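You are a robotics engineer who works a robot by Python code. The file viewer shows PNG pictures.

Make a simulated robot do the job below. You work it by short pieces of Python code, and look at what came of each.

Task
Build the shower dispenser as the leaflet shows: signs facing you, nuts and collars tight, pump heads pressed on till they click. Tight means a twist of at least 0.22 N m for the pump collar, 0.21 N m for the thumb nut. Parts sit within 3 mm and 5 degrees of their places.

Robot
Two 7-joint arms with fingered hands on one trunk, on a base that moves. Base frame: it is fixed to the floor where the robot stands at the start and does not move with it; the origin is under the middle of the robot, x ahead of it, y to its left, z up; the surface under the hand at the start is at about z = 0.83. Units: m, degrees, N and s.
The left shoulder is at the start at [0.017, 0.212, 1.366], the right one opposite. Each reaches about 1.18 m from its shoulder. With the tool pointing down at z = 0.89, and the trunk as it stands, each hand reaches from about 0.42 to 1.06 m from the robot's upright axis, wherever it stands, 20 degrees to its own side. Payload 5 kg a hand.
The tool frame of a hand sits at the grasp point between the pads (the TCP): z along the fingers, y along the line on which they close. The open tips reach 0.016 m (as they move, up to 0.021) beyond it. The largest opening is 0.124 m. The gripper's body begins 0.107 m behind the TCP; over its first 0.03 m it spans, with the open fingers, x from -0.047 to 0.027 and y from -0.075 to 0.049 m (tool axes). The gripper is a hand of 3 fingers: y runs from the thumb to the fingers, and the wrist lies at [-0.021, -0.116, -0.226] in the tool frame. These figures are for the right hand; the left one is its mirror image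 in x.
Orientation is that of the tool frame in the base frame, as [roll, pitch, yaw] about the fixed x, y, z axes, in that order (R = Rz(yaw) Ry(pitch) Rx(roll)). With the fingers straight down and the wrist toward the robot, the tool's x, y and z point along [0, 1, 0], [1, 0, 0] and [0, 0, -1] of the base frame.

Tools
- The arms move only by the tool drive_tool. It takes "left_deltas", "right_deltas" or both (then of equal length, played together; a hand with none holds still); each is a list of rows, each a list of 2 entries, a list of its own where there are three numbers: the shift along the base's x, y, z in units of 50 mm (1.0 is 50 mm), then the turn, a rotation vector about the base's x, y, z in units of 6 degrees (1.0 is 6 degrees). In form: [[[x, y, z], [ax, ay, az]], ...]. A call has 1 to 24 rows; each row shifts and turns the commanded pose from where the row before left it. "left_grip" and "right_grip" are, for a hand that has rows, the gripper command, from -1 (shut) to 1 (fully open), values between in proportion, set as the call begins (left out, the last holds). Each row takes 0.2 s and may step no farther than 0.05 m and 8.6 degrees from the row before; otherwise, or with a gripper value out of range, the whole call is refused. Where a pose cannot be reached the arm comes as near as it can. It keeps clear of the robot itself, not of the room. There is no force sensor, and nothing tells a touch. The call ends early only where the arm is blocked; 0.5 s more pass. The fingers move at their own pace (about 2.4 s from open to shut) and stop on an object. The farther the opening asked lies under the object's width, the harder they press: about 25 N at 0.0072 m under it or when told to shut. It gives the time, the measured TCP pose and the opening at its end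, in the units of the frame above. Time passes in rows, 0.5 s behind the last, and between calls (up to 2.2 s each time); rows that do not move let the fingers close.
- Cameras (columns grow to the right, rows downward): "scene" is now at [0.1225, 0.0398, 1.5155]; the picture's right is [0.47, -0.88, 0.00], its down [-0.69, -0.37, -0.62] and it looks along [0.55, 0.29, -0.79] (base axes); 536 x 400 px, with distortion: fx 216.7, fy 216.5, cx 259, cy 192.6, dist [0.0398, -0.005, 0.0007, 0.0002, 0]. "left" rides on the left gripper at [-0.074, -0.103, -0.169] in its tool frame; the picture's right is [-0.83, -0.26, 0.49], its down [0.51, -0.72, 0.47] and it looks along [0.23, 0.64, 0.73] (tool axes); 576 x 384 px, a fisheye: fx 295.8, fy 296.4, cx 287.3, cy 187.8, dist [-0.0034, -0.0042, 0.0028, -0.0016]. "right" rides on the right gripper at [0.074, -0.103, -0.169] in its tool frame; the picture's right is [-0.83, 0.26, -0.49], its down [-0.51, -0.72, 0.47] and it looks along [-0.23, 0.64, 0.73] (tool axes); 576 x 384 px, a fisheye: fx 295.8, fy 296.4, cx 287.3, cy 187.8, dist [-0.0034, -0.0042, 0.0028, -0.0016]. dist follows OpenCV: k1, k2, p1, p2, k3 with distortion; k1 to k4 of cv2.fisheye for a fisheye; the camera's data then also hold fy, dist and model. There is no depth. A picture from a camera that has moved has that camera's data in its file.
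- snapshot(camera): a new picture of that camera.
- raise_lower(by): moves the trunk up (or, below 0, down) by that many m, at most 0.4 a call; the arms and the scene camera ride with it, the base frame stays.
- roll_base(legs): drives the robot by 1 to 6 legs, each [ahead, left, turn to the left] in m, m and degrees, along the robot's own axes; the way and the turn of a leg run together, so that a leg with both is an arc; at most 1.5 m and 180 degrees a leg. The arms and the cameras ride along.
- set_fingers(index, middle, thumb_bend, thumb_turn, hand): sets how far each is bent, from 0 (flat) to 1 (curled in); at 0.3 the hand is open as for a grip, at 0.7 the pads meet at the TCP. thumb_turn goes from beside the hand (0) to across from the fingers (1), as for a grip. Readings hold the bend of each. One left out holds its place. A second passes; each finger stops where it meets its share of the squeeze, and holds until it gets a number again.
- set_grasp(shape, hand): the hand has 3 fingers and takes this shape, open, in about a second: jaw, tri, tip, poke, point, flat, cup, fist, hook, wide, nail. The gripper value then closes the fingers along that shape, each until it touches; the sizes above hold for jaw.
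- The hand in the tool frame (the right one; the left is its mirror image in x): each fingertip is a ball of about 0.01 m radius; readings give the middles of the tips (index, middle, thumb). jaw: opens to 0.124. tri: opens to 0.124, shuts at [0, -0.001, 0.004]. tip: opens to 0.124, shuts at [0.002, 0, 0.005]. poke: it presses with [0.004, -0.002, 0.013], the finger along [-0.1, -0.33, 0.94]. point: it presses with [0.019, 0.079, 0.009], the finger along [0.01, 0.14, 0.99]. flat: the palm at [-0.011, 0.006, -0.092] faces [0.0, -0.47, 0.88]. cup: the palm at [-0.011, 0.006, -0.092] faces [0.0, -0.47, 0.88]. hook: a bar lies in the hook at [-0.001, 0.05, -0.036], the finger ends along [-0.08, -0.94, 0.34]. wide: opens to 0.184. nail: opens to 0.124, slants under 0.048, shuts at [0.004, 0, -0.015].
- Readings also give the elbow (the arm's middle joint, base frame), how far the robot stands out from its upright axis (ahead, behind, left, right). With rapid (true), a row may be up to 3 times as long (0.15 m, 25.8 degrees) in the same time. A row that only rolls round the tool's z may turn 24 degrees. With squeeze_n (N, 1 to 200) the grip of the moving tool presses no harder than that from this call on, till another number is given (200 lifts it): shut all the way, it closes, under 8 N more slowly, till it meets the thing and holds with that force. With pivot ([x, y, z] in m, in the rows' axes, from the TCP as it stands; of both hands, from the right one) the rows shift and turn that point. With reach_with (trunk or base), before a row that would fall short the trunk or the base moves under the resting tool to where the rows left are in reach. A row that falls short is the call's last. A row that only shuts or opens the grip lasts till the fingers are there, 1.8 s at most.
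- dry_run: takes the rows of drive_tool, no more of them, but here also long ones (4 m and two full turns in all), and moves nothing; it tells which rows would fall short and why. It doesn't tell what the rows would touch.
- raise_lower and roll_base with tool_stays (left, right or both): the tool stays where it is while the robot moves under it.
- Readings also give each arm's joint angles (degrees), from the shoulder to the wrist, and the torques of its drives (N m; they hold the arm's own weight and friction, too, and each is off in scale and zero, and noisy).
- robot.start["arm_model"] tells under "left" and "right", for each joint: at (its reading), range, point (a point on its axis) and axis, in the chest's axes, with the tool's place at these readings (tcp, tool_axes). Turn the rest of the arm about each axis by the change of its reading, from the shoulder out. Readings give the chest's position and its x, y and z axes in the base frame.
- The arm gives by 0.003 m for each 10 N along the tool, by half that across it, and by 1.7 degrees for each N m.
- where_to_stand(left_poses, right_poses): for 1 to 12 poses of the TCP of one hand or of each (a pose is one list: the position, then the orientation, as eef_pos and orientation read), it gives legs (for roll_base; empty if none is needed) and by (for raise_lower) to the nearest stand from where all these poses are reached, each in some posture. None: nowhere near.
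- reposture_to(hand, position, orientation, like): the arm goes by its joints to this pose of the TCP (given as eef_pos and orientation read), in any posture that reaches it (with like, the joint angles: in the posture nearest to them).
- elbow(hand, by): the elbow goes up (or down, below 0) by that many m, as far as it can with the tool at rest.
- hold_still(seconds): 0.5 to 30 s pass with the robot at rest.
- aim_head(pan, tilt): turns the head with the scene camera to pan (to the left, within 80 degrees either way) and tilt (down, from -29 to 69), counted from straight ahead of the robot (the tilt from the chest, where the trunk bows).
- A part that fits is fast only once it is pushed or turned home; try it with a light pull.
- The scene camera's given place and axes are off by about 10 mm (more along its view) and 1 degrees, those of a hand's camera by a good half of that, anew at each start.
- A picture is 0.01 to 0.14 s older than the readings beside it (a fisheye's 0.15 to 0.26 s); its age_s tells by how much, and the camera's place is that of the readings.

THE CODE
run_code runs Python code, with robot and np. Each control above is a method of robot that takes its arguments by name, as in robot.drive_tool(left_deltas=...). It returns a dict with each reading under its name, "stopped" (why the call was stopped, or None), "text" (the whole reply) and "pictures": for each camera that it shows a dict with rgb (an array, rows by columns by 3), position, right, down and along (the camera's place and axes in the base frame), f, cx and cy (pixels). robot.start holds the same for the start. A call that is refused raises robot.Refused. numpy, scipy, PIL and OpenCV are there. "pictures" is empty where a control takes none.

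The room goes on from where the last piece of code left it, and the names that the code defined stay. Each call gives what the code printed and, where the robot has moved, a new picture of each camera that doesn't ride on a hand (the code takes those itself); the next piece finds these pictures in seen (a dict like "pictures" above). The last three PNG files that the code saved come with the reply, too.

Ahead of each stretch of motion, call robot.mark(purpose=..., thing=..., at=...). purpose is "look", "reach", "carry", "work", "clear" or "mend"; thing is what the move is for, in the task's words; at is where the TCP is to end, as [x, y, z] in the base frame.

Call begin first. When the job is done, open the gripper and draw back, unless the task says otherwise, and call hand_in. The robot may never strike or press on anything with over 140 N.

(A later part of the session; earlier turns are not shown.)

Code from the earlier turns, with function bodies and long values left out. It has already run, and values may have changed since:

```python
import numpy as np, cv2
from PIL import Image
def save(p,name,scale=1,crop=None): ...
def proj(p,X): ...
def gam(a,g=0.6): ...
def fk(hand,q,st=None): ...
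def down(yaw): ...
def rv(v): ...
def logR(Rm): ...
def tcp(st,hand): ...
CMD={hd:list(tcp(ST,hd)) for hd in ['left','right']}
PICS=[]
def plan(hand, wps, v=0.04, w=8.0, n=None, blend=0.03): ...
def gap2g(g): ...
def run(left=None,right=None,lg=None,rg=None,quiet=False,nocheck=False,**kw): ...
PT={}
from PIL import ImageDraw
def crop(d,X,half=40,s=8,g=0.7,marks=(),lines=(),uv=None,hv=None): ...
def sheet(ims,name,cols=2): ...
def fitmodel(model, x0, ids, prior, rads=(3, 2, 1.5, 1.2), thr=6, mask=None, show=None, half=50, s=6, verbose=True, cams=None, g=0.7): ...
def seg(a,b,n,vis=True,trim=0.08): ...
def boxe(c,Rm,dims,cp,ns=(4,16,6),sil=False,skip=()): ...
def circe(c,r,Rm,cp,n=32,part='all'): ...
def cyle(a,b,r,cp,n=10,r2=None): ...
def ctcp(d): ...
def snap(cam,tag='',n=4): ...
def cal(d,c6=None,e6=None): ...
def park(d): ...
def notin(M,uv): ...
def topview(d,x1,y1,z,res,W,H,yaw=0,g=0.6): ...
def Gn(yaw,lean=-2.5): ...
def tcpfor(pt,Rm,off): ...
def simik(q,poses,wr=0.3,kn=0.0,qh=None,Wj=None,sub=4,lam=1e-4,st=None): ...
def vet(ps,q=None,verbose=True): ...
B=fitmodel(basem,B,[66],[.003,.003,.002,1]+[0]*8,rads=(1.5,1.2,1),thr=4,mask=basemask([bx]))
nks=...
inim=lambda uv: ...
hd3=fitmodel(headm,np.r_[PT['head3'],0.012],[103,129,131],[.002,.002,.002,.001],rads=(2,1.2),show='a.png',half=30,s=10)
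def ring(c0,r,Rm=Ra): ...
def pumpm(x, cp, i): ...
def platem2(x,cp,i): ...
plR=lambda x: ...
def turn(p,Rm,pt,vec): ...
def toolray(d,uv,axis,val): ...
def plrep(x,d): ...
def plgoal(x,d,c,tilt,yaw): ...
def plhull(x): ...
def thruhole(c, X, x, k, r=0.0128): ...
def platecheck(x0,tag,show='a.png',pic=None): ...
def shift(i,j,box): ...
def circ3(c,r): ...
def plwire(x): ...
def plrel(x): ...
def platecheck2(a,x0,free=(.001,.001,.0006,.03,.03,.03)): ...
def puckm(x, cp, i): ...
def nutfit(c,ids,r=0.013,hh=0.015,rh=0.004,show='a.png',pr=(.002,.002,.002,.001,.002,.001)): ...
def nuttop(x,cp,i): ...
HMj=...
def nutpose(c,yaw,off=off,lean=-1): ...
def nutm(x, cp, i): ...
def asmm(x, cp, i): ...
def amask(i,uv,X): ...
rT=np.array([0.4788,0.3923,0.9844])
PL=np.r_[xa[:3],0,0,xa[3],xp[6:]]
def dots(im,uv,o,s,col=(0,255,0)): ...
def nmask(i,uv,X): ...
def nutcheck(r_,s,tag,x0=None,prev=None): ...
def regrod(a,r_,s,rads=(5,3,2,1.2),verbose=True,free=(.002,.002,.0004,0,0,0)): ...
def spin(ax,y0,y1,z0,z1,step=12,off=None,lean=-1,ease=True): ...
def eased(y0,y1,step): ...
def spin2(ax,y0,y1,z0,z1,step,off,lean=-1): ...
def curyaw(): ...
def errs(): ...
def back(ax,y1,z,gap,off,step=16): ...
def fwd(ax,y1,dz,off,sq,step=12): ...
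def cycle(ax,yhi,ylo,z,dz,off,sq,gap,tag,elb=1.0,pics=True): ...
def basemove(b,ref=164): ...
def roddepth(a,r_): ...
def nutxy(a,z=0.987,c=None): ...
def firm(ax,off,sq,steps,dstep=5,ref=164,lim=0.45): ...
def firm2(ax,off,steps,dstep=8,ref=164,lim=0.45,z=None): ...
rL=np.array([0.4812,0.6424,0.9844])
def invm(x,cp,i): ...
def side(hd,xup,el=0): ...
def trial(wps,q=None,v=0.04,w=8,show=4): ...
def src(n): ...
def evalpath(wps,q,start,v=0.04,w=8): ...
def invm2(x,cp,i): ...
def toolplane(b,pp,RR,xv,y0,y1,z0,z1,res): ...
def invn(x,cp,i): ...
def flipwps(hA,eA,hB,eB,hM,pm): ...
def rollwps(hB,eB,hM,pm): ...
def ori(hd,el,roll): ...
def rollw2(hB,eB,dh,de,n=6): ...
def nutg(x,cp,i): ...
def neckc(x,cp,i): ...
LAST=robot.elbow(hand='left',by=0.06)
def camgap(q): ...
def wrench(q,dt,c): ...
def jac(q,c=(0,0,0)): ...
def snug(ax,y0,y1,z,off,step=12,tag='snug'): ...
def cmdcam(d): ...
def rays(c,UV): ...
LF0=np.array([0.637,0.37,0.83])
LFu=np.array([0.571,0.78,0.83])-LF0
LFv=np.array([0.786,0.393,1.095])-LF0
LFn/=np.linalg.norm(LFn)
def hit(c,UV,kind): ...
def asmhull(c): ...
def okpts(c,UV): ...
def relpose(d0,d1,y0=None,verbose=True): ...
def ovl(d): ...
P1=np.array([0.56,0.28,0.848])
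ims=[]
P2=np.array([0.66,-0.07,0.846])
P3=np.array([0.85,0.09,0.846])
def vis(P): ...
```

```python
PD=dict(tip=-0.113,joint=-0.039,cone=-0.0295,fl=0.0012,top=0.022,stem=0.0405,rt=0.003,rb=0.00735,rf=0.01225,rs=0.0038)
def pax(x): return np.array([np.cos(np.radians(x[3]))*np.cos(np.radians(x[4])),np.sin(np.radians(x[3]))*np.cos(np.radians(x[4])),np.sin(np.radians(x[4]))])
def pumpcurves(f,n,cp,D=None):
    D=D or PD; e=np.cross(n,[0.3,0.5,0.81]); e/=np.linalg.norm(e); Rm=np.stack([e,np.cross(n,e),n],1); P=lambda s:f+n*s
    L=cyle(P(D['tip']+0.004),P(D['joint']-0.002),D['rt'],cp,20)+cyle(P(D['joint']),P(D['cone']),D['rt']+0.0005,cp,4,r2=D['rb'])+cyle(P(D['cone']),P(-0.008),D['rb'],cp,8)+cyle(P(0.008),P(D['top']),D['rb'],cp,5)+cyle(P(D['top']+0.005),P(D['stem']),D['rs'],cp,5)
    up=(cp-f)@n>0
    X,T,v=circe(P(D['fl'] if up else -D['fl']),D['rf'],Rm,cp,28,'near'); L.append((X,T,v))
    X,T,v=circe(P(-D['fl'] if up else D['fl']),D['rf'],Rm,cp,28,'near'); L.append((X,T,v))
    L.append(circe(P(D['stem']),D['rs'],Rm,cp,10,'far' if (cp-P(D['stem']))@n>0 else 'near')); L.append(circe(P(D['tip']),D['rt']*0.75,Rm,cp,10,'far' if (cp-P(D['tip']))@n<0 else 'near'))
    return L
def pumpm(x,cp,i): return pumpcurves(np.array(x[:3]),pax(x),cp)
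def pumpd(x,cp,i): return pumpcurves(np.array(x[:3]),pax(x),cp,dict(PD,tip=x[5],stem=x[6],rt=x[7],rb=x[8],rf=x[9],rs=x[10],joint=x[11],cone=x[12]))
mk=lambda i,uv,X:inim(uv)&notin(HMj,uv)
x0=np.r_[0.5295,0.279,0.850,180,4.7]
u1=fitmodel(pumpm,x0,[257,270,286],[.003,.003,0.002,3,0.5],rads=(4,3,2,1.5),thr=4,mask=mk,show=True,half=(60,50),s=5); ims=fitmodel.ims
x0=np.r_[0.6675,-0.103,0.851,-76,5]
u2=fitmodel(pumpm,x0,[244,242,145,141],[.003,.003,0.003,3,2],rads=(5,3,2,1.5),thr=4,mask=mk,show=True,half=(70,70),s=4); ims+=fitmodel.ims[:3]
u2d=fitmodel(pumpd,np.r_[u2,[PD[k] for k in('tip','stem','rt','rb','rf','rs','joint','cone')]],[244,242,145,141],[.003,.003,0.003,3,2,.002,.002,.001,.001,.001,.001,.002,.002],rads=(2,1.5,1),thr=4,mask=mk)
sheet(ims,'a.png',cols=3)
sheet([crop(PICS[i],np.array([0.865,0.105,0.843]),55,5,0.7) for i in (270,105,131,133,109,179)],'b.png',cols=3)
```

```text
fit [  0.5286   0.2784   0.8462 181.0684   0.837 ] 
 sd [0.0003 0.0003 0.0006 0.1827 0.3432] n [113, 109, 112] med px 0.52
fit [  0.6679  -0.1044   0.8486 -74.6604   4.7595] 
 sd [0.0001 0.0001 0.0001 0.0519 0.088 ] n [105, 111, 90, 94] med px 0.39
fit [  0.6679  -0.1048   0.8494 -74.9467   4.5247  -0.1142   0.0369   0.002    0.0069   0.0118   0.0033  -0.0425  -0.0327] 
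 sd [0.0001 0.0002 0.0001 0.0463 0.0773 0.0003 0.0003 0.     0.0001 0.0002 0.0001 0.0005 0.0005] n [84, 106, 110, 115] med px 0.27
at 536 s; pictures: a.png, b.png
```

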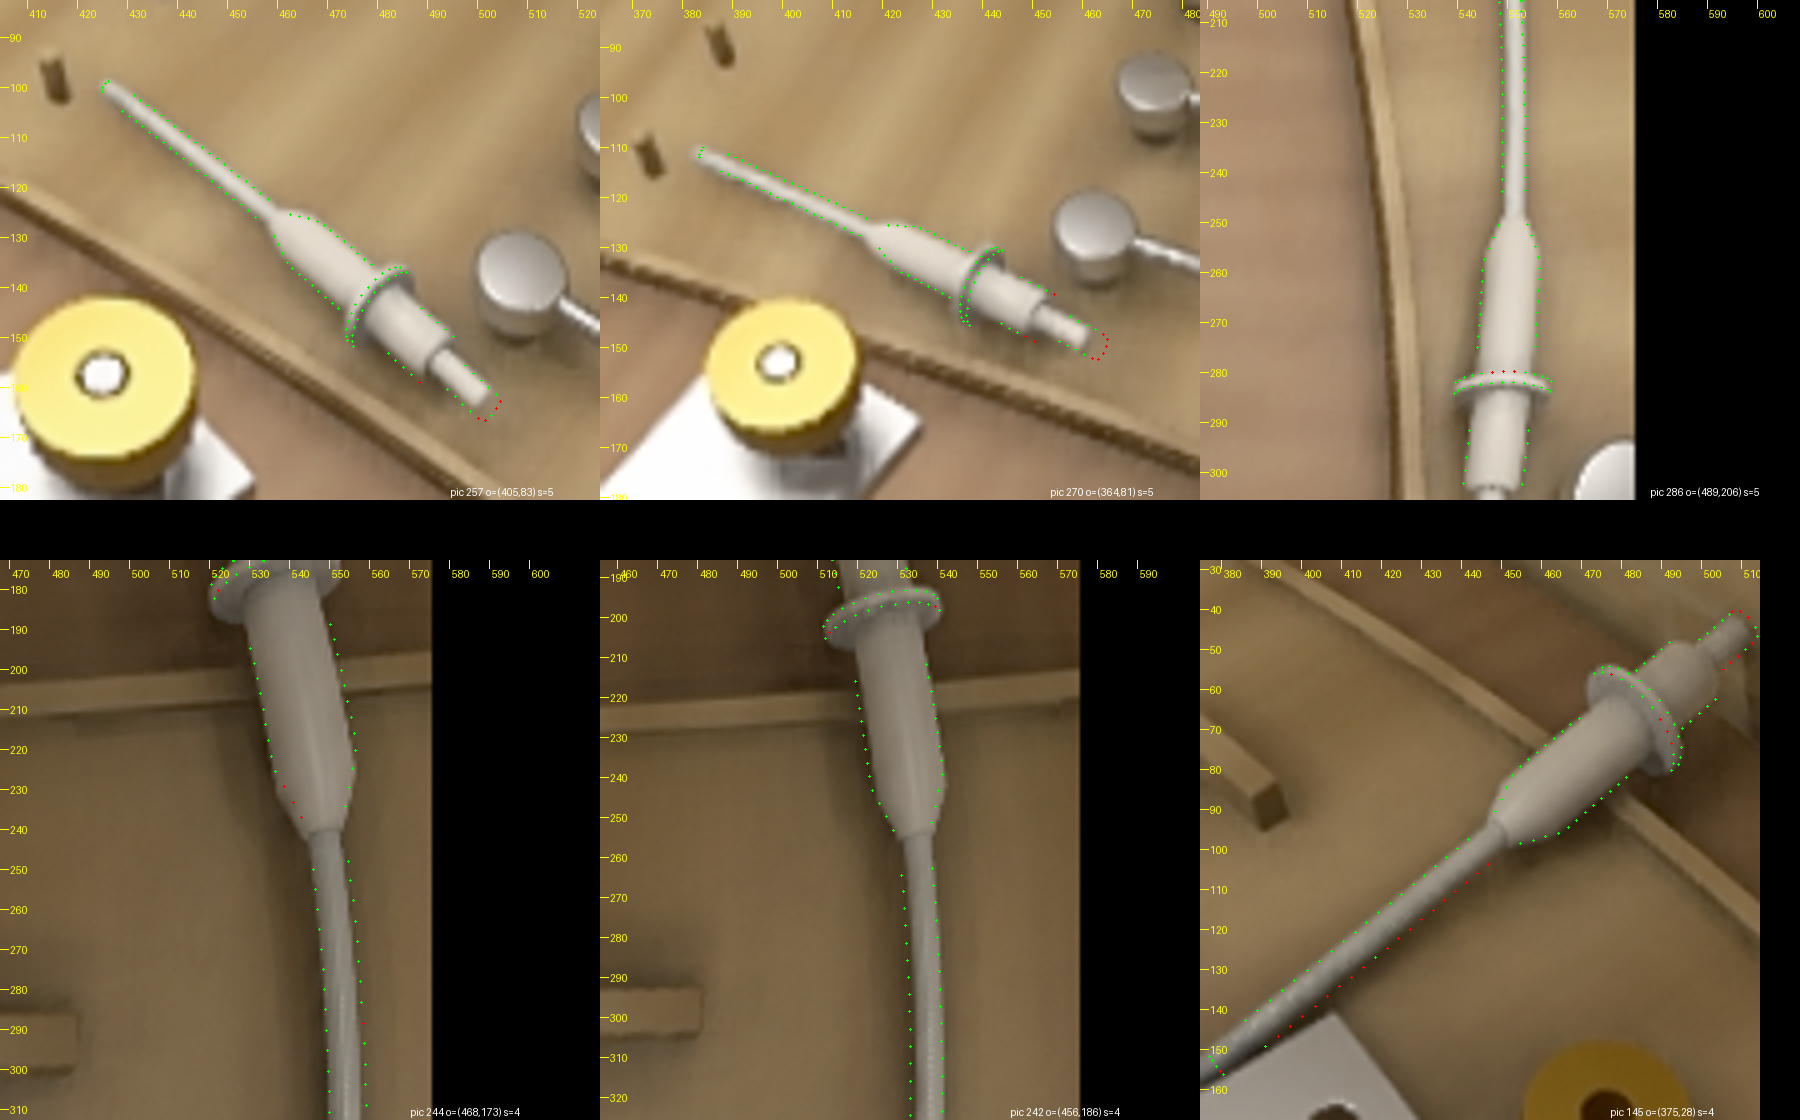

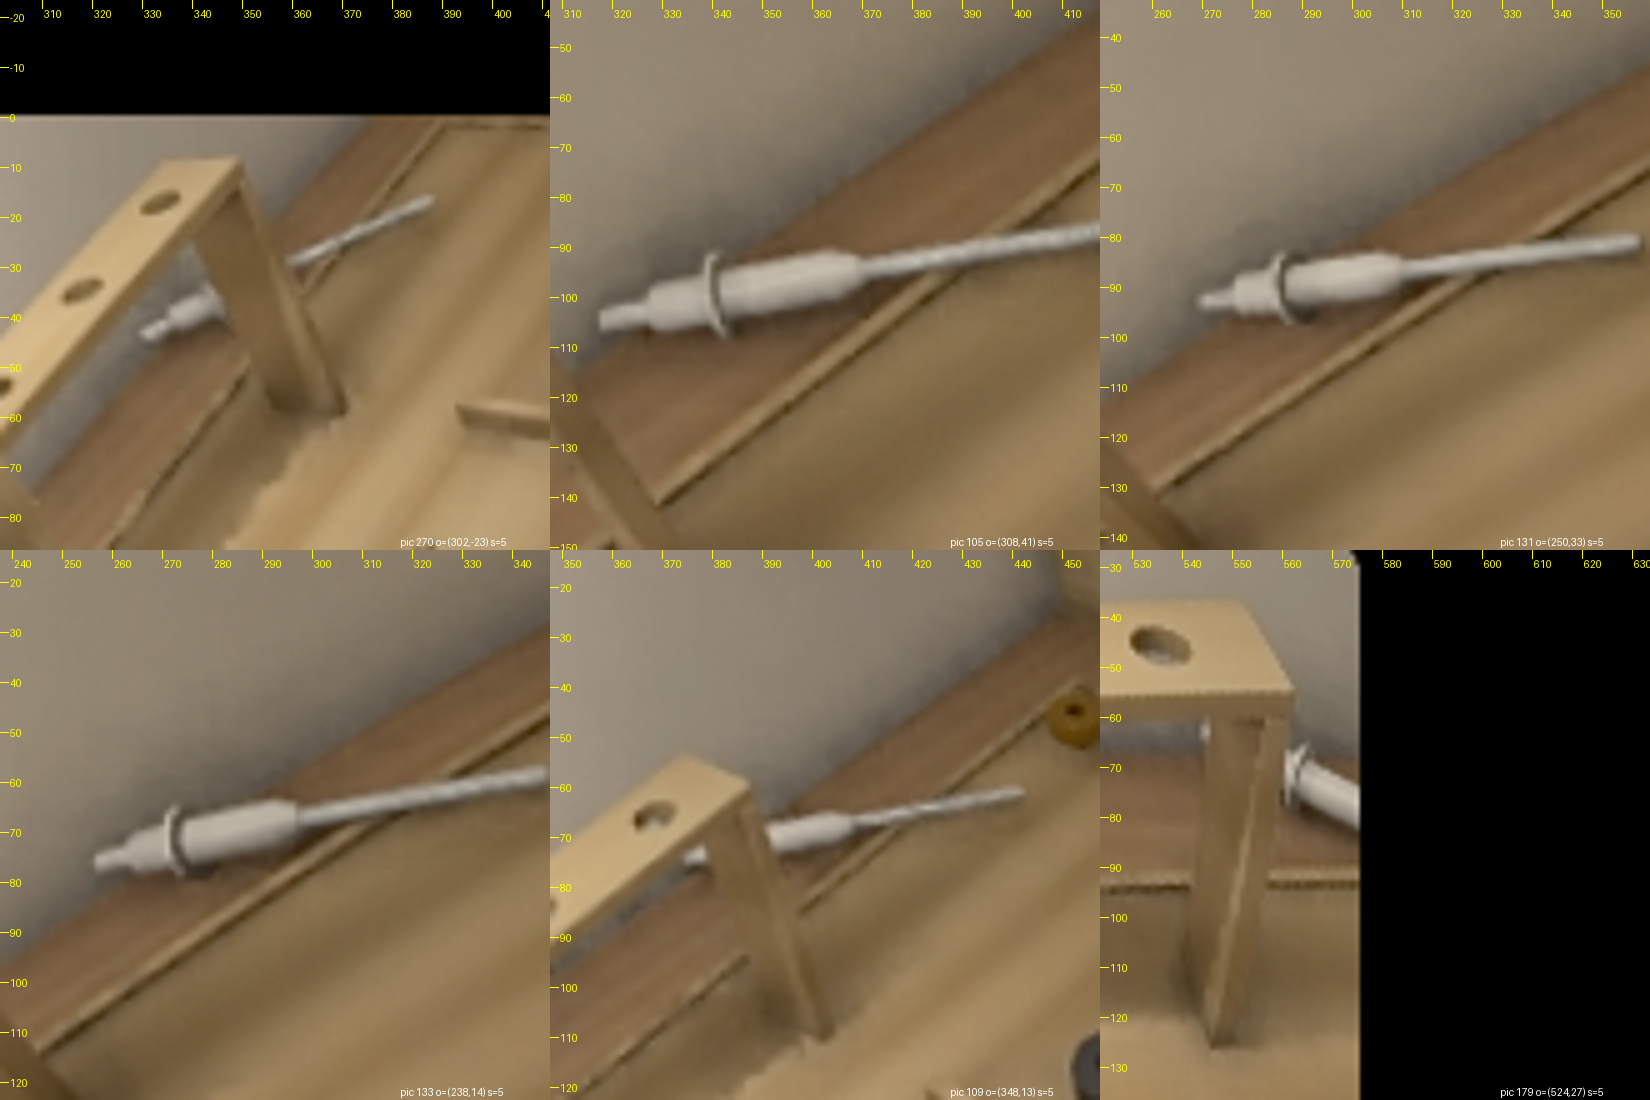

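```python
PD.update(tip=-0.1142,joint=-0.042,cone=-0.032,top=0.0205,stem=0.037,rt=0.0023,rb=0.0069,rf=0.0118,rs=0.0033)
u1=fitmodel(pumpm,np.r_[0.5295,0.279,0.8498,181,4.7],[257,270,286],[.003,.003,0.0003,3,0.1],rads=(3,2,1.5,1),thr=4,mask=mk)
u2=fitmodel(pumpm,u2,[244,242,145,141],[.003,.003,0.003,3,2],rads=(3,2,1.5,1),thr=4,mask=mk)
u3=fitmodel(pumpm,np.r_[0.879,0.129,0.842,62,-1],[105,131,133,244,242],[.005,.005,0.003,3,2],rads=(6,4,3,2,1.5,1),thr=4,mask=mk,show=True,half=(70,45),s=4); ims=fitmodel.ims
def wallm(x,cp,i): 
    n=np.array([np.cos(np.radians(x[1])),np.sin(np.radians(x[1])),0]); t=np.array([-n[1],n[0],0]); return [seg(n*x[0]+t*-0.22+[0,0,0.83],n*x[0]+t*-0.06+[0,0,0.83],40)]
wb=fitmodel(wallm,[0.916,9.2],[105,131,133,244,242],[.005,1],rads=(4,3,2),thr=2,mask=mk,show=True,half=(70,45),s=4); ims+=fitmodel.ims[:2]
def wallr(x,cp,i): 
    n=np.array([np.cos(np.radians(x[1])),np.sin(np.radians(x[1])),0]); t=np.array([-n[1],n[0],0]); return [seg(n*x[0]+t*0.52+[0,0,0.83],n*x[0]+t*0.60+[0,0,0.83],20),seg(n*x[0]+t*0.67+[0,0,0.83],n*x[0]+t*0.85+[0,0,0.83],40)]
wr_=fitmodel(wallr,[0.245,-80.5],[244,242,145,141],[.006,1],rads=(6,4,3,2),thr=1.5,mask=mk,show=True,half=(100,64),s=3); ims+=fitmodel.ims[:2]
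sheet(ims,'a.png',cols=3)
for u in (u1,u2,u3): n=pax(u); print([np.round(u[:3]+n*PD[k],4) for k in('tip','joint','stem')])
```

```text
fit [  0.527    0.2798   0.8497 179.1589   4.7146] 
 sd [0.0001 0.0001 0.0003 0.0883 0.0961] n [115, 109, 116] med px 0.27
fit [  0.668   -0.1047   0.8493 -75.1275   4.8116] 
 sd [0.0001 0.0001 0.0001 0.0473 0.0785] n [96, 102, 109, 114] med px 0.3
fit [ 0.88    0.1292  0.8431 58.7297 -2.3018] 
 sd [0.0002 0.0001 0.0002 0.1507 0.1752] n [111, 119, 112, 54, 53] med px 0.32
fit [0.9172 8.9811] 
 sd [0.0005 0.2281] n [40, 40, 40, 9, 7] med px 0.14
fit [  0.2407 -81.0274] 
 sd [0.0017 0.1331] n [33, 42, 30, 26] med px 0.34
[array([0.6408, 0.2781, 0.8403]), array([0.5689, 0.2792, 0.8463]), array([0.4902, 0.2803, 0.8528])]
[array([0.6387, 0.0052, 0.8397]), array([ 0.6572, -0.0643,  0.8458]), array([ 0.6774, -0.1404,  0.8524])]
[array([0.8208, 0.0316, 0.8477]), array([0.8582, 0.0933, 0.8448]), array([0.8992, 0.1608, 0.8416])]
at 536 s; pictures: a.png
```

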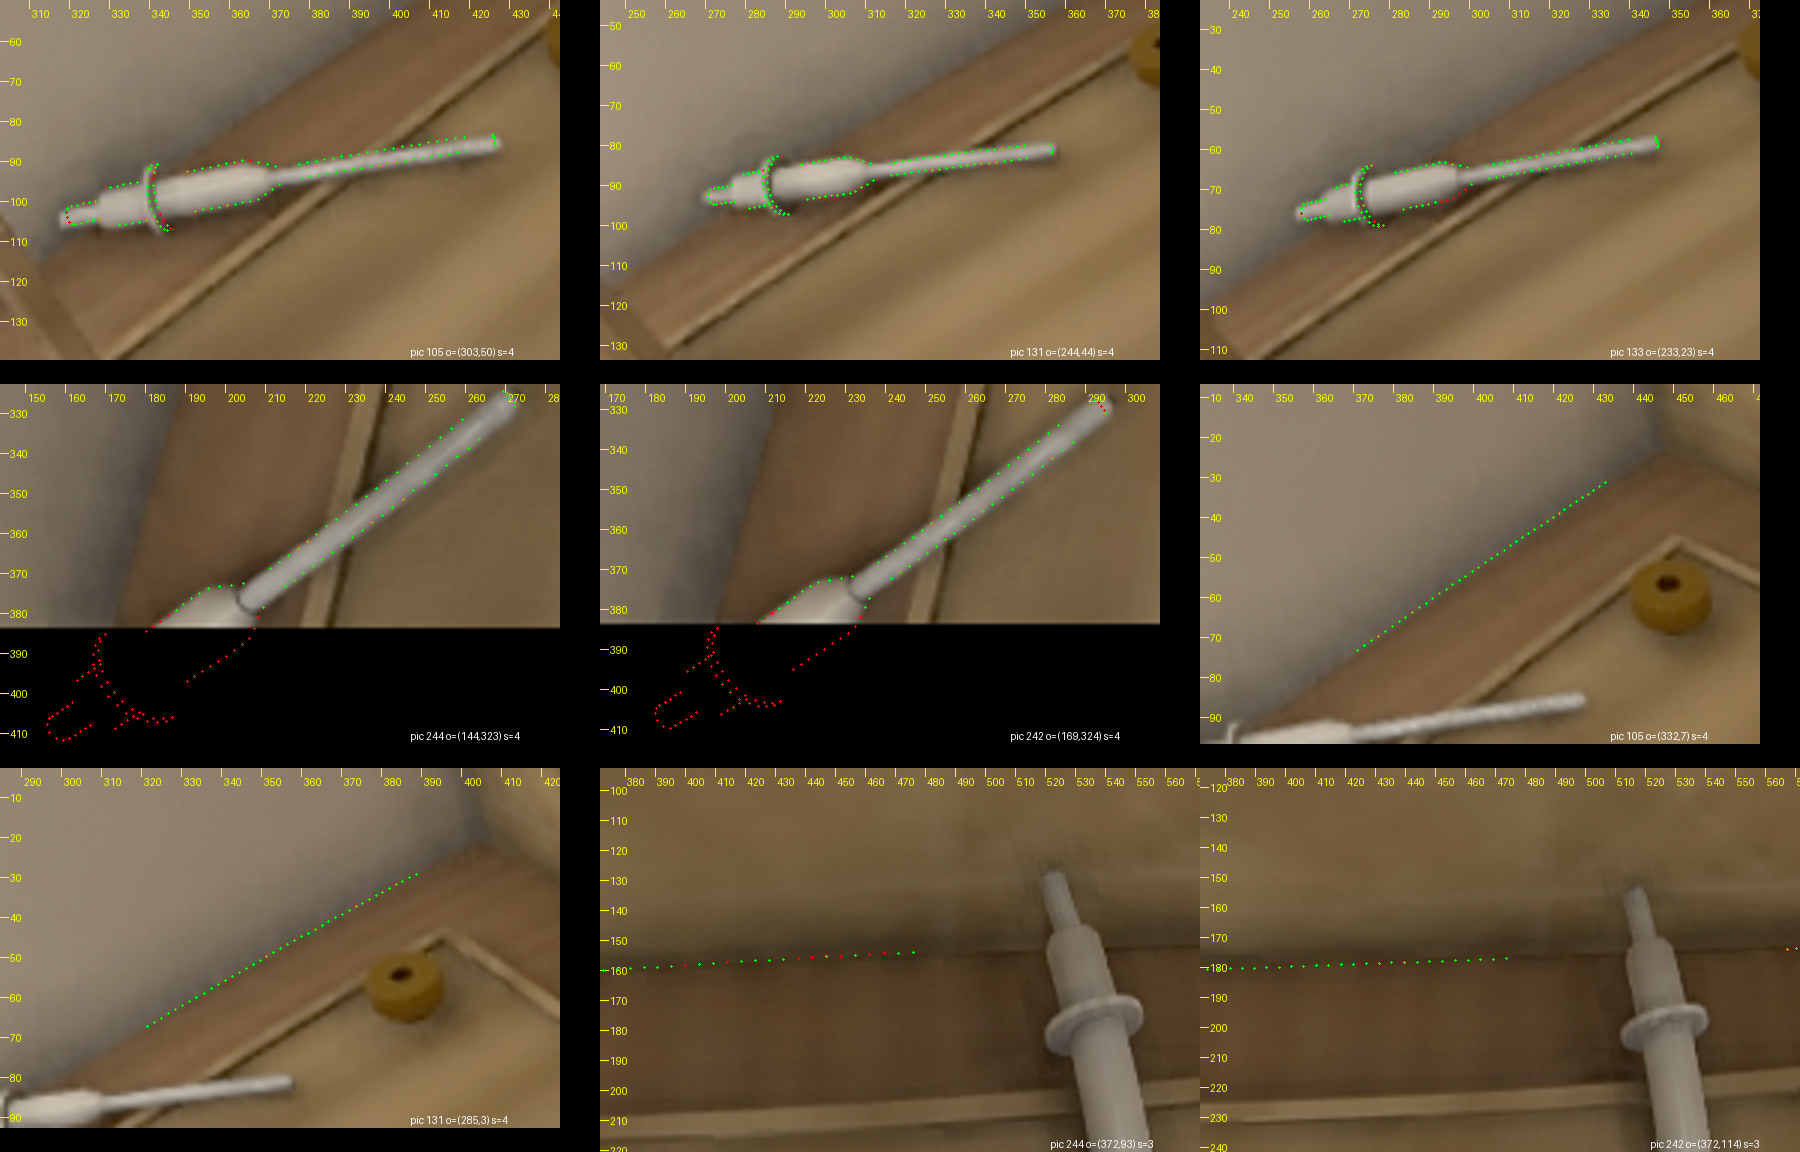

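```python
def handS(gap=0.03,shape='tip'):
    g=gap/2+0.01; k=g-0.025
    S=[(-0.002,g,0.005,.0105),(-0.005,0.038+0.8*k,-0.017,.011),(-0.008,0.050+0.5*k,-0.043,.012),(-0.01,0.048+0.25*k,-0.07,.012),(-0.011,0.040,-0.097,.015),
       (0,-g-0.001,0.004,.0105),(0,-0.036-0.9*k,-0.021,.013),(0,-0.046-0.5*k,-0.06,.017),(0,-0.044,-0.09,.022),
       (0.008,0.022,-0.118,.032),(0.01,-0.02,-0.132,.036),(0.012,-0.05,-0.152,.037),(0.02,-0.074,-0.17,.042),(0.021,-0.116,-0.226,.058),(-0.072,-0.112,-0.18,.024),(-0.04,-0.108,-0.19,.018)]
    if shape=='jaw': S+=[(0.0155,g,0.005,.0105),(0.016,0.038+0.8*k,-0.017,.011),(0.017,0.050+0.5*k,-0.043,.012),(0.018,0.048+0.25*k,-0.07,.012),(0.019,0.04,-0.097,.016)]
    else: S+=[(0.013,-0.004,-0.06,.01),(0.013,-0.003,-0.042,.011),(0.015,0.022,-0.040,.012),(0.017,0.03,-0.065,.013),(0.019,0.038,-0.095,.017)]
    return np.array(S)
def drawS(d,st,S,box,s):
    c=cal(d); p,Rm=tcp(st,'left'); im=Image.fromarray(gam(d['rgb'],0.7)).crop(box).resize(((box[2]-box[0])*s,(box[3]-box[1])*s),Image.BICUBIC); dr=ImageDraw.Draw(im)
    for q in S:
        X=p+Rm@q[:3]; v=X-c['position']; v/=np.linalg.norm(v); e=np.cross(v,[0,0,1.]); e/=np.linalg.norm(e); f=np.cross(v,e)
        uv=proj(c,np.array([X+q[3]*(e*np.cos(t)+f*np.sin(t)) for t in np.linspace(0,6.3,24)])); dr.line([((a_-box[0]+.5)*s,(b_-box[1]+.5)*s) for a_,b_ in uv],fill=(0,255,0))
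    return im
sc=snap('scene','hand check')
sheet([drawS(PICS[259],PICS[259]['st'],handS(0.0),(100,90,220,190),7),drawS(sc,LAST,handS(0.034,'jaw'),(70,70,190,170),7),drawS(PICS[251],PICS[251]['st'],handS(0.043,'jaw'),(0,0,90,80),8),drawS(PICS[283],PICS[283]['st'],handS(0.024),(0,10,90,90),8)],'a.png')
```

```text
pic 334 scene hand check
at 536 s; pictures: a.png
```

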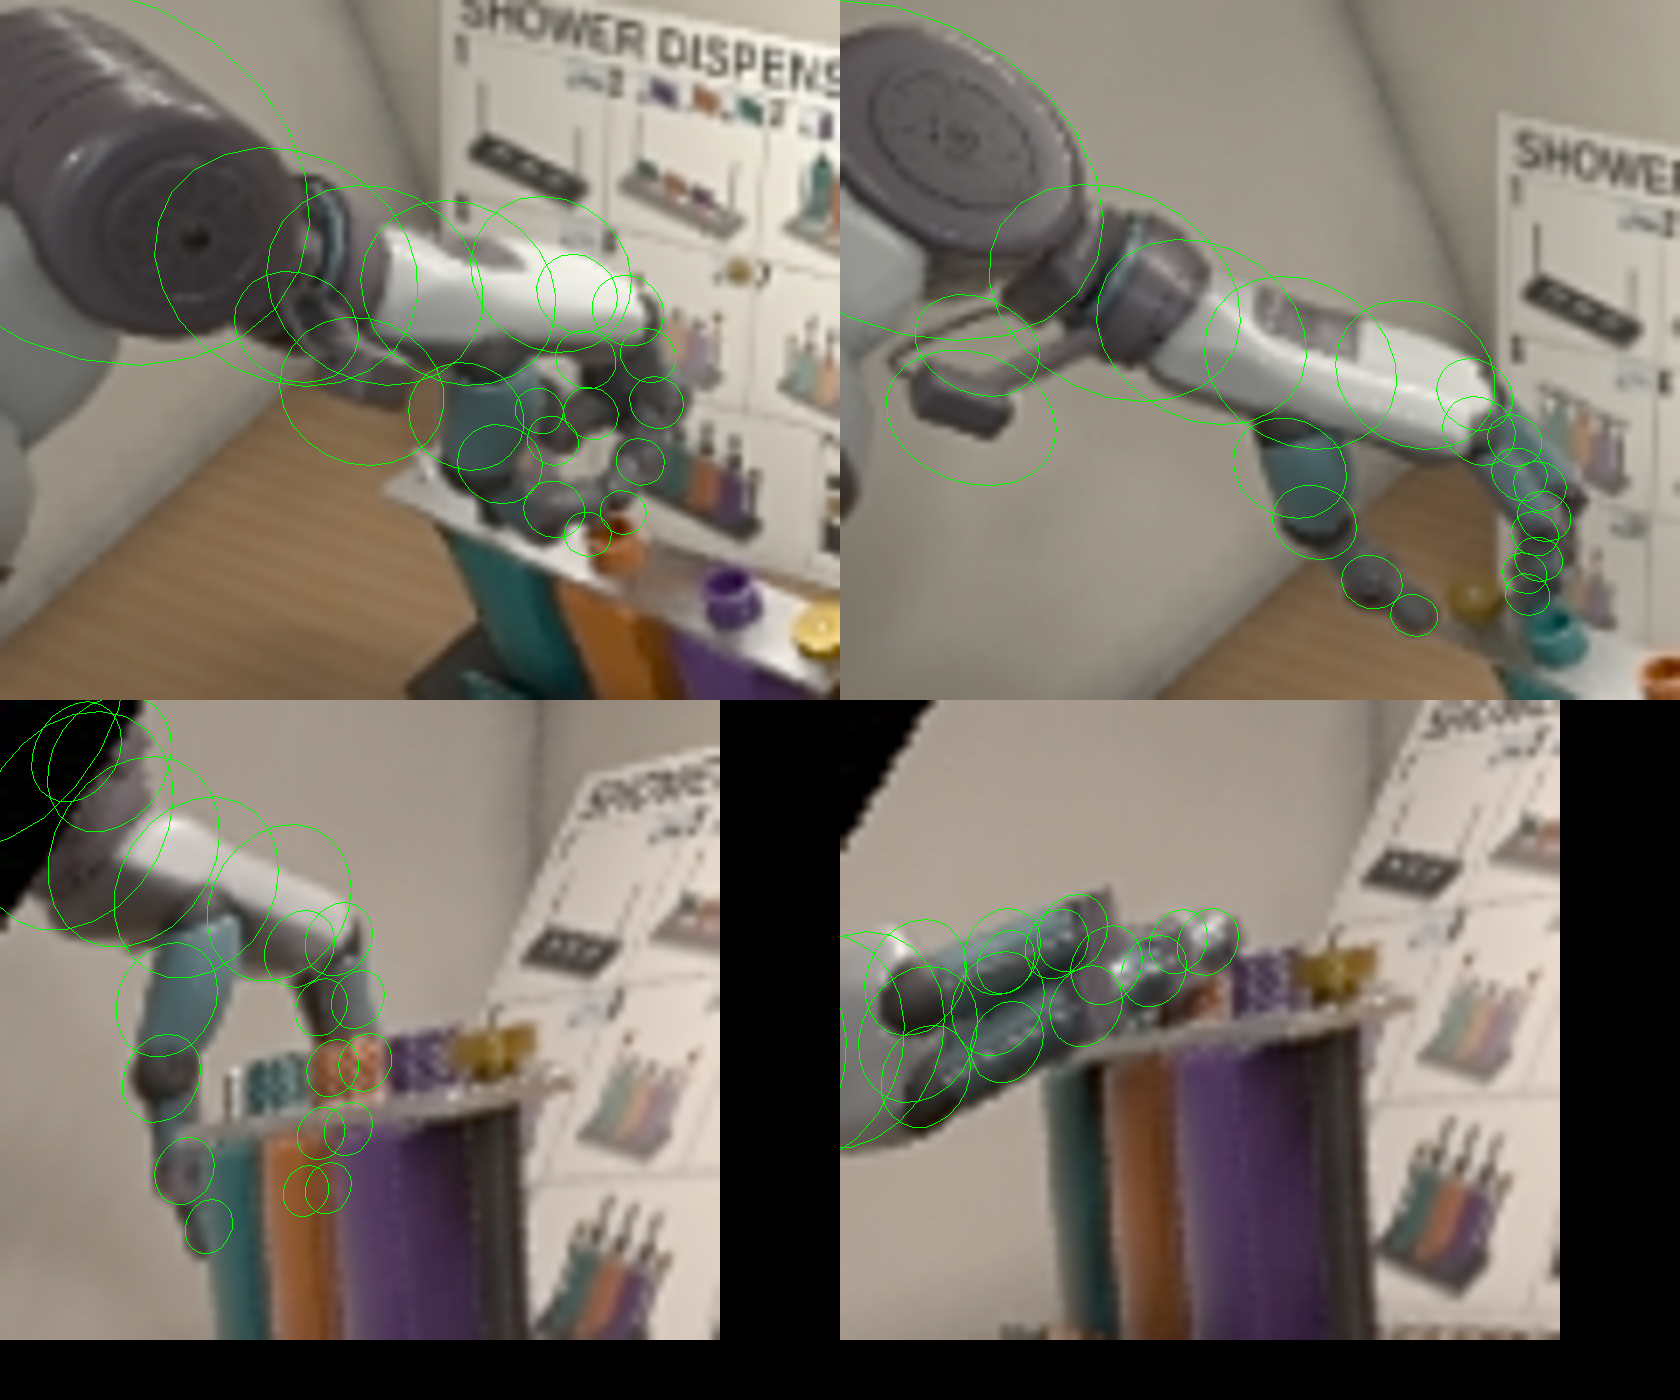

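```python
def sdbox(P,c,hs,yaw=0):
    q=np.abs((P-np.array(c))@rv([0,0,yaw]))-np.array(hs); return np.linalg.norm(np.maximum(q,0),axis=1)+np.minimum(q.max(1),0)
def sdcyl(P,xy,r,z0,z1):
    a_=np.hypot(P[:,0]-xy[0],P[:,1]-xy[1])-r; b_=np.abs(P[:,2]-(z0+z1)/2)-(z1-z0)/2; return np.hypot(np.maximum(a_,0),np.maximum(b_,0))+np.minimum(np.maximum(a_,b_),0)
def sdleaf(P):
    eu=LFu/np.linalg.norm(LFu); ev=LFv-eu*(LFv@eu); Lv=np.linalg.norm(ev); ev/=Lv; q=P-LF0+0.004*eu
    s,t=q@eu,q@ev; return np.sqrt((s-np.clip(s,0,np.linalg.norm(LFu)+0.008))**2+(t-np.clip(t,0,Lv))**2+(q@LFn)**2)-0.003
OB={'back':lambda P:0.9172-(P[:,0]*0.9877+P[:,1]*0.1561),'right':lambda P:np.hypot(np.clip(0.40-(P[:,0]*0.9877+P[:,1]*0.1561),0,None),np.clip(0.243-(P[:,0]*0.156-P[:,1]*0.9878),0,None)),
    'left':lambda P:0.83-(-0.16*P[:,0]+0.987*P[:,1]),'table':lambda P:sdbox(P,[0.625,0.39,0.81],[0.24,0.55,0.02],9),'shelf':lambda P:sdbox(P,[0.755,0.41,1.40],[0.115,0.55,0.04],9),
    'base':lambda P:sdbox(P,[0.468,0.518,0.845],[0.05,0.139,0.0128],B[3]),'signs':lambda P:sdbox(P,[0.432,0.518,0.868],[0.004,0.1,0.012]),'bottles':lambda P:sdbox(P,[0.48,0.5178,0.91],[0.022,0.134,0.053]),'plate':lambda P:sdbox(P,[0.48,0.518,0.9664],[0.021,0.139,0.002]),
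    'nutR':lambda P:sdcyl(P,rT,0.0134,0.97,0.987),'nutL':lambda P:sdcyl(P,rL,0.0134,0.97,0.987),'leaf':sdleaf,'rack':lambda P:sdbox(P,[0.766,0.259,0.90],[0.016,0.081,0.064],10.5),
    'holder':lambda P:sdbox(P,[0.53,0.005,0.844],[0.011,0.085,0.007],10),'rest':lambda P:sdbox(P,[0.72,-0.023,0.847],[0.028,0.004,0.009],10)}
for k in range(3): OB['neck%d'%k]=(lambda k:lambda P:sdcyl(P,nks[k],0.0124,0.968,0.9875))(k)
for nm,c in (('head1',(0.507,0.251)),('head2',(0.518,0.193)),('head3',hd3)): OB[nm]=(lambda c:lambda P:np.minimum(sdcyl(P,c,0.012,0.84,0.861),sdbox(P,[c[0]-0.025,c[1]-0.004,0.854],[0.018,0.004,0.006],10)))(c)
for nm in ('col1','col2','col3'): OB[nm]=(lambda c:lambda P:sdcyl(P,c,0.0155,0.838,0.855))(PT[nm])
def hclear(p,Rm,gap=0.03,shape='tip',skip=(),extra=None,n=3):
    S=handS(gap,shape); S[14,3]=0.02
    if extra is not None: S=np.vstack([S,extra])
    P=p+S[:,:3]@Rm.T; o=[]
    for k,f in OB.items():
        if k in skip: continue
        d=f(P)-S[:,3]; j=int(d.argmin()); o.append((round(float(d[j]),4),k,j))
    return sorted(o)[:n]
def pclear(ps,**kw):
    o={}
    for i,(p,Rm) in enumerate(ps):
        for d,k,j in hclear(p,Rm,n=4,**kw):
            if k not in o or d<o[k][0]: o[k]=(d,k,j,i)
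    return sorted(o.values())[:4]
offp=np.array([-0.0012,-0.001,0.0045])
def pinchpose(u,s,sign,lean,skew=0,roll=0):
    # sign=+1: tube toward tool +x ; lean>0: wrist toward the stem end
    n=pax(u); c=u[:3]+n*s; yaw=u[3]+(180 if sign>0 else 0)+skew; h=np.array([np.cos(np.radians(u[3]+skew)),np.sin(np.radians(u[3]+skew)),0])
    Rm=rv(np.cross([0,0,1.],h)*lean)@down(yaw)@rv([roll,0,0]); return tcpfor(c,Rm,offp),Rm
def reach(pose,via=None):
    st=(np.r_[0.52,0.35,1.06],Gn(80,0)); qs=simik(np.array([-14,50,28,122,55,-72,10.]),[st],sub=12)[-1][0]
    r_,Q=evalpath((via or [])+[(pose[0]+[0,0,0.1],pose[1]),pose],qs,st); return 'marg',float(r_['marg']),'err',float(r_['err']),r_['cl'],Q[-1].round()
for sign,lean in ((1,0),(-1,0),(-1,20),(-1,35),(-1,45)):
    ps_=pinchpose(u1,-0.016,sign,lean); print('P1',sign,lean,hclear(*ps_,gap=0.026,skip=('table',)),reach(ps_))
for s,lean in ((-0.026,-15),(-0.026,-20),(-0.05,-5),(-0.05,-10),(-0.06,-5)):
    ps_=pinchpose(u2,s,1,lean); print('P2',s,lean,hclear(*ps_,gap=0.022,skip=('table',)),reach(ps_))
for s,lean,skew,roll in ((-0.026,0,0,0),(-0.026,-15,0,0),(-0.026,-25,0,0),(-0.026,-10,-15,0),(-0.026,-10,-15,5),(-0.026,-10,-15,-5),(-0.05,0,0,0),(-0.05,-8,0,0),(-0.05,0,-10,0)):
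    ps_=pinchpose(u3,s,-1,lean,skew,roll); print('P3',s,lean,skew,roll,hclear(*ps_,gap=0.024 if s>-0.04 else 0.015,skip=('table',)),reach(ps_))
```

```text
P1 1 0 [(0.0116, 'head1', 1), (0.0259, 'nutR', 14), (0.0313, 'head2', 1)] ('marg', 13.0, 'err', 0.0, array([0.01, 0.13, 0.14, 0.12]), array([ 28.,  47., -25.,  99.,  84., -81., -68.]))
P1 -1 0 [(0.0124, 'head1', 5), (0.035, 'head2', 6), (0.0493, 'plate', 20)] ('marg', 0.0, 'err', 0.0, array([0.09, 0.18, 0.15, 0.15]), array([  75.,   48.,  -96.,  111.,   50., -108.,  157.]))
P1 -1 20 [(0.0048, 'head1', 6), (0.0318, 'head2', 6), (0.0438, 'plate', 9)] ('marg', 1.0, 'err', 0.0, array([0.15, 0.18, 0.15, 0.1 ]), array([   9.,    8.,  -12.,  119.,  -33., -104.,   97.]))
P1 -1 35 [(-0.0017, 'head1', 6), (0.03, 'head2', 6), (0.0436, 'bottles', 3)] ('marg', 6.0, 'err', 0.0, array([0.16, 0.18, 0.15, 0.09]), array([  2.,   9., -12., 122., -37., -89., 109.]))
P1 -1 45 [(-0.0061, 'head1', 6), (0.0292, 'head2', 6), (0.0431, 'bottles', 3)] ('marg', 5.0, 'err', 0.0, array([0.17, 0.18, 0.15, 0.08]), array([ -4.,   0.,  -6., 122., -44., -72., 111.]))
P2 -0.026 -15 [(0.0092, 'right', 14), (0.0256, 'rest', 18), (0.0611, 'col3', 18)] ('marg', 12.0, 'err', 0.0, array([0.12, 0.17, 0.16, 0.06]), array([ 33.,  10., -42., 100.,  -2., -80.,  64.]))
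P2 -0.026 -20 [(0.0228, 'rest', 18), (0.0263, 'right', 14), (0.0571, 'col3', 18)] ('marg', 12.0, 'err', 0.0, array([0.12, 0.17, 0.16, 0.06]), array([ 31.,  10., -40., 101.,  -1., -75.,  64.]))
P2 -0.05 -5 [(-0.0007, 'right', 14), (0.0097, 'rest', 1), (0.048, 'col3', 18)] ('marg', 12.0, 'err', 0.0, array([0.11, 0.17, 0.16, 0.06]), array([ 37.,  11., -46.,  99.,  -4., -88.,  62.]))
P2 -0.05 -10 [(0.0083, 'rest', 1), (0.016, 'right', 14), (0.044, 'col3', 18)] ('marg', 12.0, 'err', 0.0, array([0.12, 0.17, 0.16, 0.07]), array([ 34.,  11., -44., 101.,  -2., -84.,  63.]))
P2 -0.06 -5 [(0.0028, 'rest', 1), (0.0092, 'right', 14), (0.0398, 'col3', 18)] ('marg', 12.0, 'err', 0.0, array([0.11, 0.17, 0.16, 0.06]), array([ 36.,  12., -46., 100.,  -3., -88.,  62.]))
P3 -0.026 0 0 0 [(-0.0152, 'back', 20), (0.0189, 'rack', 12), (0.1393, 'col2', 7)] ('marg', 14.0, 'err', 0.0, array([0.04, 0.08, 0.16, 0.1 ]), array([ 55.,  17., -36.,  63.,  42., -59., -11.]))
P3 -0.026 -15 0 0 [(0.0019, 'back', 20), (0.0364, 'rack', 12), (0.1288, 'col2', 7)] ('marg', 13.0, 'err', 0.0, array([0.05, 0.08, 0.16, 0.1 ]), array([ 54.,  18., -42.,  70.,  26., -59.,  -3.]))
P3 -0.026 -25 0 0 [(0.0118, 'back', 2), (0.05, 'rack', 12), (0.1068, 'col3', 14)] ('marg', 13.0, 'err', 0.0, array([0.05, 0.09, 0.16, 0.09]), array([ 53.,  18., -46.,  72.,  15., -59.,   1.]))
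P3 -0.026 -10 -15 0 [(0.0033, 'back', 20), (0.0221, 'rack', 12), (0.1385, 'col2', 7)] ('marg', 14.0, 'err', 0.0, array([0.04, 0.08, 0.16, 0.11]), array([ 55.,  18., -40.,  65.,  45., -57., -27.]))
P3 -0.026 -10 -15 5 [(-0.0021, 'back', 20), (0.0352, 'rack', 12), (0.1423, 'col2', 7)] ('marg', 14.0, 'err', 0.0, array([0.05, 0.07, 0.16, 0.12]), array([ 58.,  17., -41.,  62.,  43., -61., -25.]))
P3 -0.026 -10 -15 -5 [(0.0087, 'back', 20), (0.0099, 'rack', 12), (0.1313, 'col2', 14)] ('marg', 14.0, 'err', 0.0, array([0.03, 0.09, 0.16, 0.1 ]), array([ 53.,  19., -38.,  67.,  48., -53., -29.]))
P3 -0.05 0 0 0 [(0.0003, 'back', 20), (0.0267, 'rack', 12), (0.1278, 'col2', 7)] ('marg', 14.0, 'err', 0.0, array([0.04, 0.08, 0.16, 0.1 ]), array([ 54.,  17., -37.,  66.,  41., -60.,  -8.]))
P3 -0.05 -8 0 0 [(0.0094, 'back', 20), (0.0396, 'rack', 12), (0.1232, 'col2', 7)] ('marg', 13.0, 'err', 0.0, array([0.05, 0.08, 0.16, 0.09]), array([ 53.,  17., -40.,  70.,  32., -60.,  -4.]))
P3 -0.05 0 -10 0 [(0.0027, 'back', 20), (0.0242, 'rack', 12), (0.1321, 'col2', 7)] ('marg', 14.0, 'err', 0.0, array([0.04, 0.08, 0.16, 0.1 ]), array([ 55.,  17., -37.,  63.,  49., -61., -22.]))
at 536 s; pictures: none, as the robot has not moved
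```

```python
def Gx(yaw,beta): return down(yaw)@rv([0,-beta,0])
print(np.round(logR(Gx(152,72)@side(-28,False,18).T),2))
offq=np.array([-0.004,-0.001,-0.0155])
def nailpose(u,s,yaw,beta,dz=0,roll=-1.5):
    c=u[:3]+pax(u)*s+[0,0,dz]; Rm=Gx(yaw,beta)@rv([roll,0,0]); return tcpfor(c,Rm,offq),Rm
pg,Rg=nailpose(u1,-0.018,-1,-8,dz=0.0025); print(pg)
def nailS(ps,**kw): return pclear([(p-Rm@np.array([0,0,0.018])*0,Rm) for p,Rm in ps],**kw)
W=[(CMD['left'][0]+[0,0,0.045],CMD['left'][1]),(np.r_[0.52,0.48,1.05],Gn(35,0)),(np.r_[0.555,0.30,1.02],Gx(5,-4)),(pg+[0.004,-0.003,0.075],Rg),(pg,Rg)]
ps=plan('left',W,v=0.04,w=8,blend=0.03); vet(ps); print(pclear(ps[2:],gap=0.034,shape='jaw',skip=('table',)))
o=simik(LAST['left_joint angles'],ps); print([camgap(a_[0]) for a_ in o[-6:]], o[-1][1]); qg=o[-1][0]
def pumpS(u,pose):
    p,Rm=pose; n=pax(u); return np.array([np.r_[Rm.T@(u[:3]+n*s-p),r] for s,r in ((-0.113,.003),(-0.09,.003),(-0.065,.003),(-0.035,.007),(0,.012),(0.018,.007),(0.035,.004))])
ex=pumpS(u1,(pg,Rg)); print(ex.round(4))
keep=list(CMD['left']); CMD['left']=[pg,Rg]
for k,yw in ((2,145),(2,135),(2,155)):
    Ri=Gx(yw,77); pi=tcpfor(nks[k][:3]+[0,0,0.012],Ri,offq)
    W=[(pg+[0,0,0.06],Rg),(np.r_[0.56,0.27,1.0],Gx(15,0)),(np.r_[0.54,0.30,1.09],Gx(75,30)),(pi+[0,-0.01,0.11],Ri),(pi+[0,0,0.1],Ri),(pi,Ri)]
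    r_,Q=evalpath(W,qg,(pg,Rg)); print(k,yw,r_,Q[-1].round()); ps=plan('left',W,v=0.04,w=8,blend=0.02); print(pclear(ps[2:-3],gap=0.014,extra=ex))
CMD['left']=keep
```

```text
[ 0. -0.  0.]
[0.5511 0.278  0.836 ]
rows 17 clear asm/shelf/wall/table [-0.006  0.078  0.072  0.123] err 0.0 margin [ 51.  69. 115.  33.  61.  36.  99.] end [ 27.  51. -29. 101.  86. -69. -73.] [0.14 0.57 1.08]
[(-0.0034, 'nutR', 14, 14), (0.0129, 'plate', 14, 14), (0.0149, 'head1', 1, 14), (0.0182, 'bottles', 14, 14)]
[(0.075, -0.083), (0.077, -0.081), (0.079, -0.079), (0.082, -0.076), (0.084, -0.073), (0.085, -0.072)] [0.1358 0.5726 1.0755]
[[ 0.0883 -0.0019  0.0079  0.003 ]
 [ 0.0659 -0.0017  0.0028  0.003 ]
 [ 0.0415 -0.0015 -0.0027  0.003 ]
 [ 0.0122 -0.0012 -0.0093  0.007 ]
 [-0.0219 -0.0009 -0.017   0.012 ]
 [-0.0395 -0.0008 -0.0209  0.007 ]
 [-0.056  -0.0006 -0.0247  0.004 ]]
2 145 {'marg': np.float64(9.0), 'q6': np.float64(24.0), 'elb': (np.float64(0.95), np.float64(1.19)), 'err': np.float64(0.0), 'cl': array([0.01, 0.09, 0.1 , 0.14]), 'trav': np.float64(512.0), 'n': 27} [-20.  17.  28. 125.  50. -24.  60.]
[(0.0103, 'neck2', 21, 21), (0.0294, 'plate', 21, 21), (0.0317, 'nutR', 21, 18), (0.0348, 'bottles', 21, 21)]
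2 135 {'marg': np.float64(13.0), 'q6': np.float64(21.0), 'elb': (np.float64(0.99), np.float64(1.19)), 'err': np.float64(0.0), 'cl': array([0.01, 0.09, 0.1 , 0.13]), 'trav': np.float64(485.0), 'n': 26} [-23.  27.  27. 121.  74. -21.  44.]
[(0.0105, 'neck2', 21, 20), (0.0296, 'plate', 21, 20), (0.0318, 'nutR', 21, 17), (0.035, 'bottles', 21, 20)]
2 155 {'marg': np.float64(5.0), 'q6': np.float64(28.0), 'elb': (np.float64(0.92), np.float64(1.19)), 'err': np.float64(0.0), 'cl': array([0.01, 0.09, 0.1 , 0.14]), 'trav': np.float64(541.0), 'n': 28} [-16.   6.  29. 128.  31. -28.  69.]
[(0.0104, 'neck2', 21, 22), (0.0295, 'plate', 21, 22), (0.0317, 'nutR', 21, 18), (0.0349, 'bottles', 21, 22)]
at 536 s; pictures: none, as the robot has not moved
```

```python
pg,Rg=nailpose(u1,-0.019,-5,0,dz=0.003,roll=2.5); print(pg,hclear(pg,Rg,gap=0.026,skip=('table',)))
W=[(CMD['left'][0]+[0,0,0.045],CMD['left'][1]),(np.r_[0.52,0.48,1.05],Gn(35,0)),(np.r_[0.555,0.30,1.02],Gx(5,0)),(pg+[0.002,-0.003,0.075],Rg)]
ps=plan('left',W,v=0.04,w=8,blend=0.03)
robot.mark(purpose='reach',thing='pump',at=pg.tolist())
vet(ps); print(pclear(ps[2:],gap=0.034,shape='jaw',skip=('table',)), hclear(*ps[-1],gap=0.124))
run(ps); LAST=robot.set_grasp(shape='nail',hand='left')
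a1=snap('left','pump1 above')
ps=plan('left',[(pg+[0,0,0.035],Rg)],v=0.005,blend=0.002); run(ps+[ps[-1]],lg=gap2g(0.025),squeeze_n=7)
a=snap('left','pump1 pre'); b=park(snap('right','pump1 pre')); print(LAST['left_fingertips'],LAST['left_joint angles'])
save(a1,'a.png',2); save(a,'b.png',2); sheet([crop(b,None,70,7,0.6,uv=np.array([90,70]))],'c.png')
```

```text
[0.5499 0.2788 0.8356] [(0.0128, 'head1', 1), (0.0133, 'nutR', 14), (0.0207, 'head2', 2)]
rows 15 clear asm/shelf/wall/table [0.06  0.07  0.072 0.168] err 0.0 margin [ 51.  69. 115.  35.  61.  32. 107.] end [ 37.  51. -32. 102.  88. -83. -65.] [0.19 0.57 1.1 ]
[(0.034, 'nutL', 5, 0), (0.0343, 'neck0', 0, 0), (0.0415, 'head1', 0, 12), (0.0452, 'neck2', 5, 5)] [(0.034, 'head2', 0), (0.0507, 'plate', 7), (0.0516, 'bottles', 6)]
left t 540.1 pos [0.5505 0.2763 0.9132] err mm [-1.4  0.5  2.6] ori [-177.5, 0.0, -5.4] err [ 0.  -0.  -0.4] gap 0.0358 elbow [0.1851, 0.5695, 1.0972]
pic 335 left pump1 above
left t 543.7 pos [0.5506 0.2792 0.872 ] err mm [0.7 0.4 1.4] ori [-177.5, 0.0, -5.4] err [ 0.  -0.  -0.4] gap 0.0255 elbow [0.179, 0.5635, 1.0835]
pic 336 left pump1 pre
pic 337 right pump1 pre
[[-0.0053, 0.022, -0.0138], [0.0134, -0.0035, -0.0567], [-0.0031, -0.0242, -0.0172]] [34.6, 49.5, -31.4, 100.1, 85.9, -82.0, -68.1]
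at 544 s; pictures: scene, a.png, b.png, c.png
```

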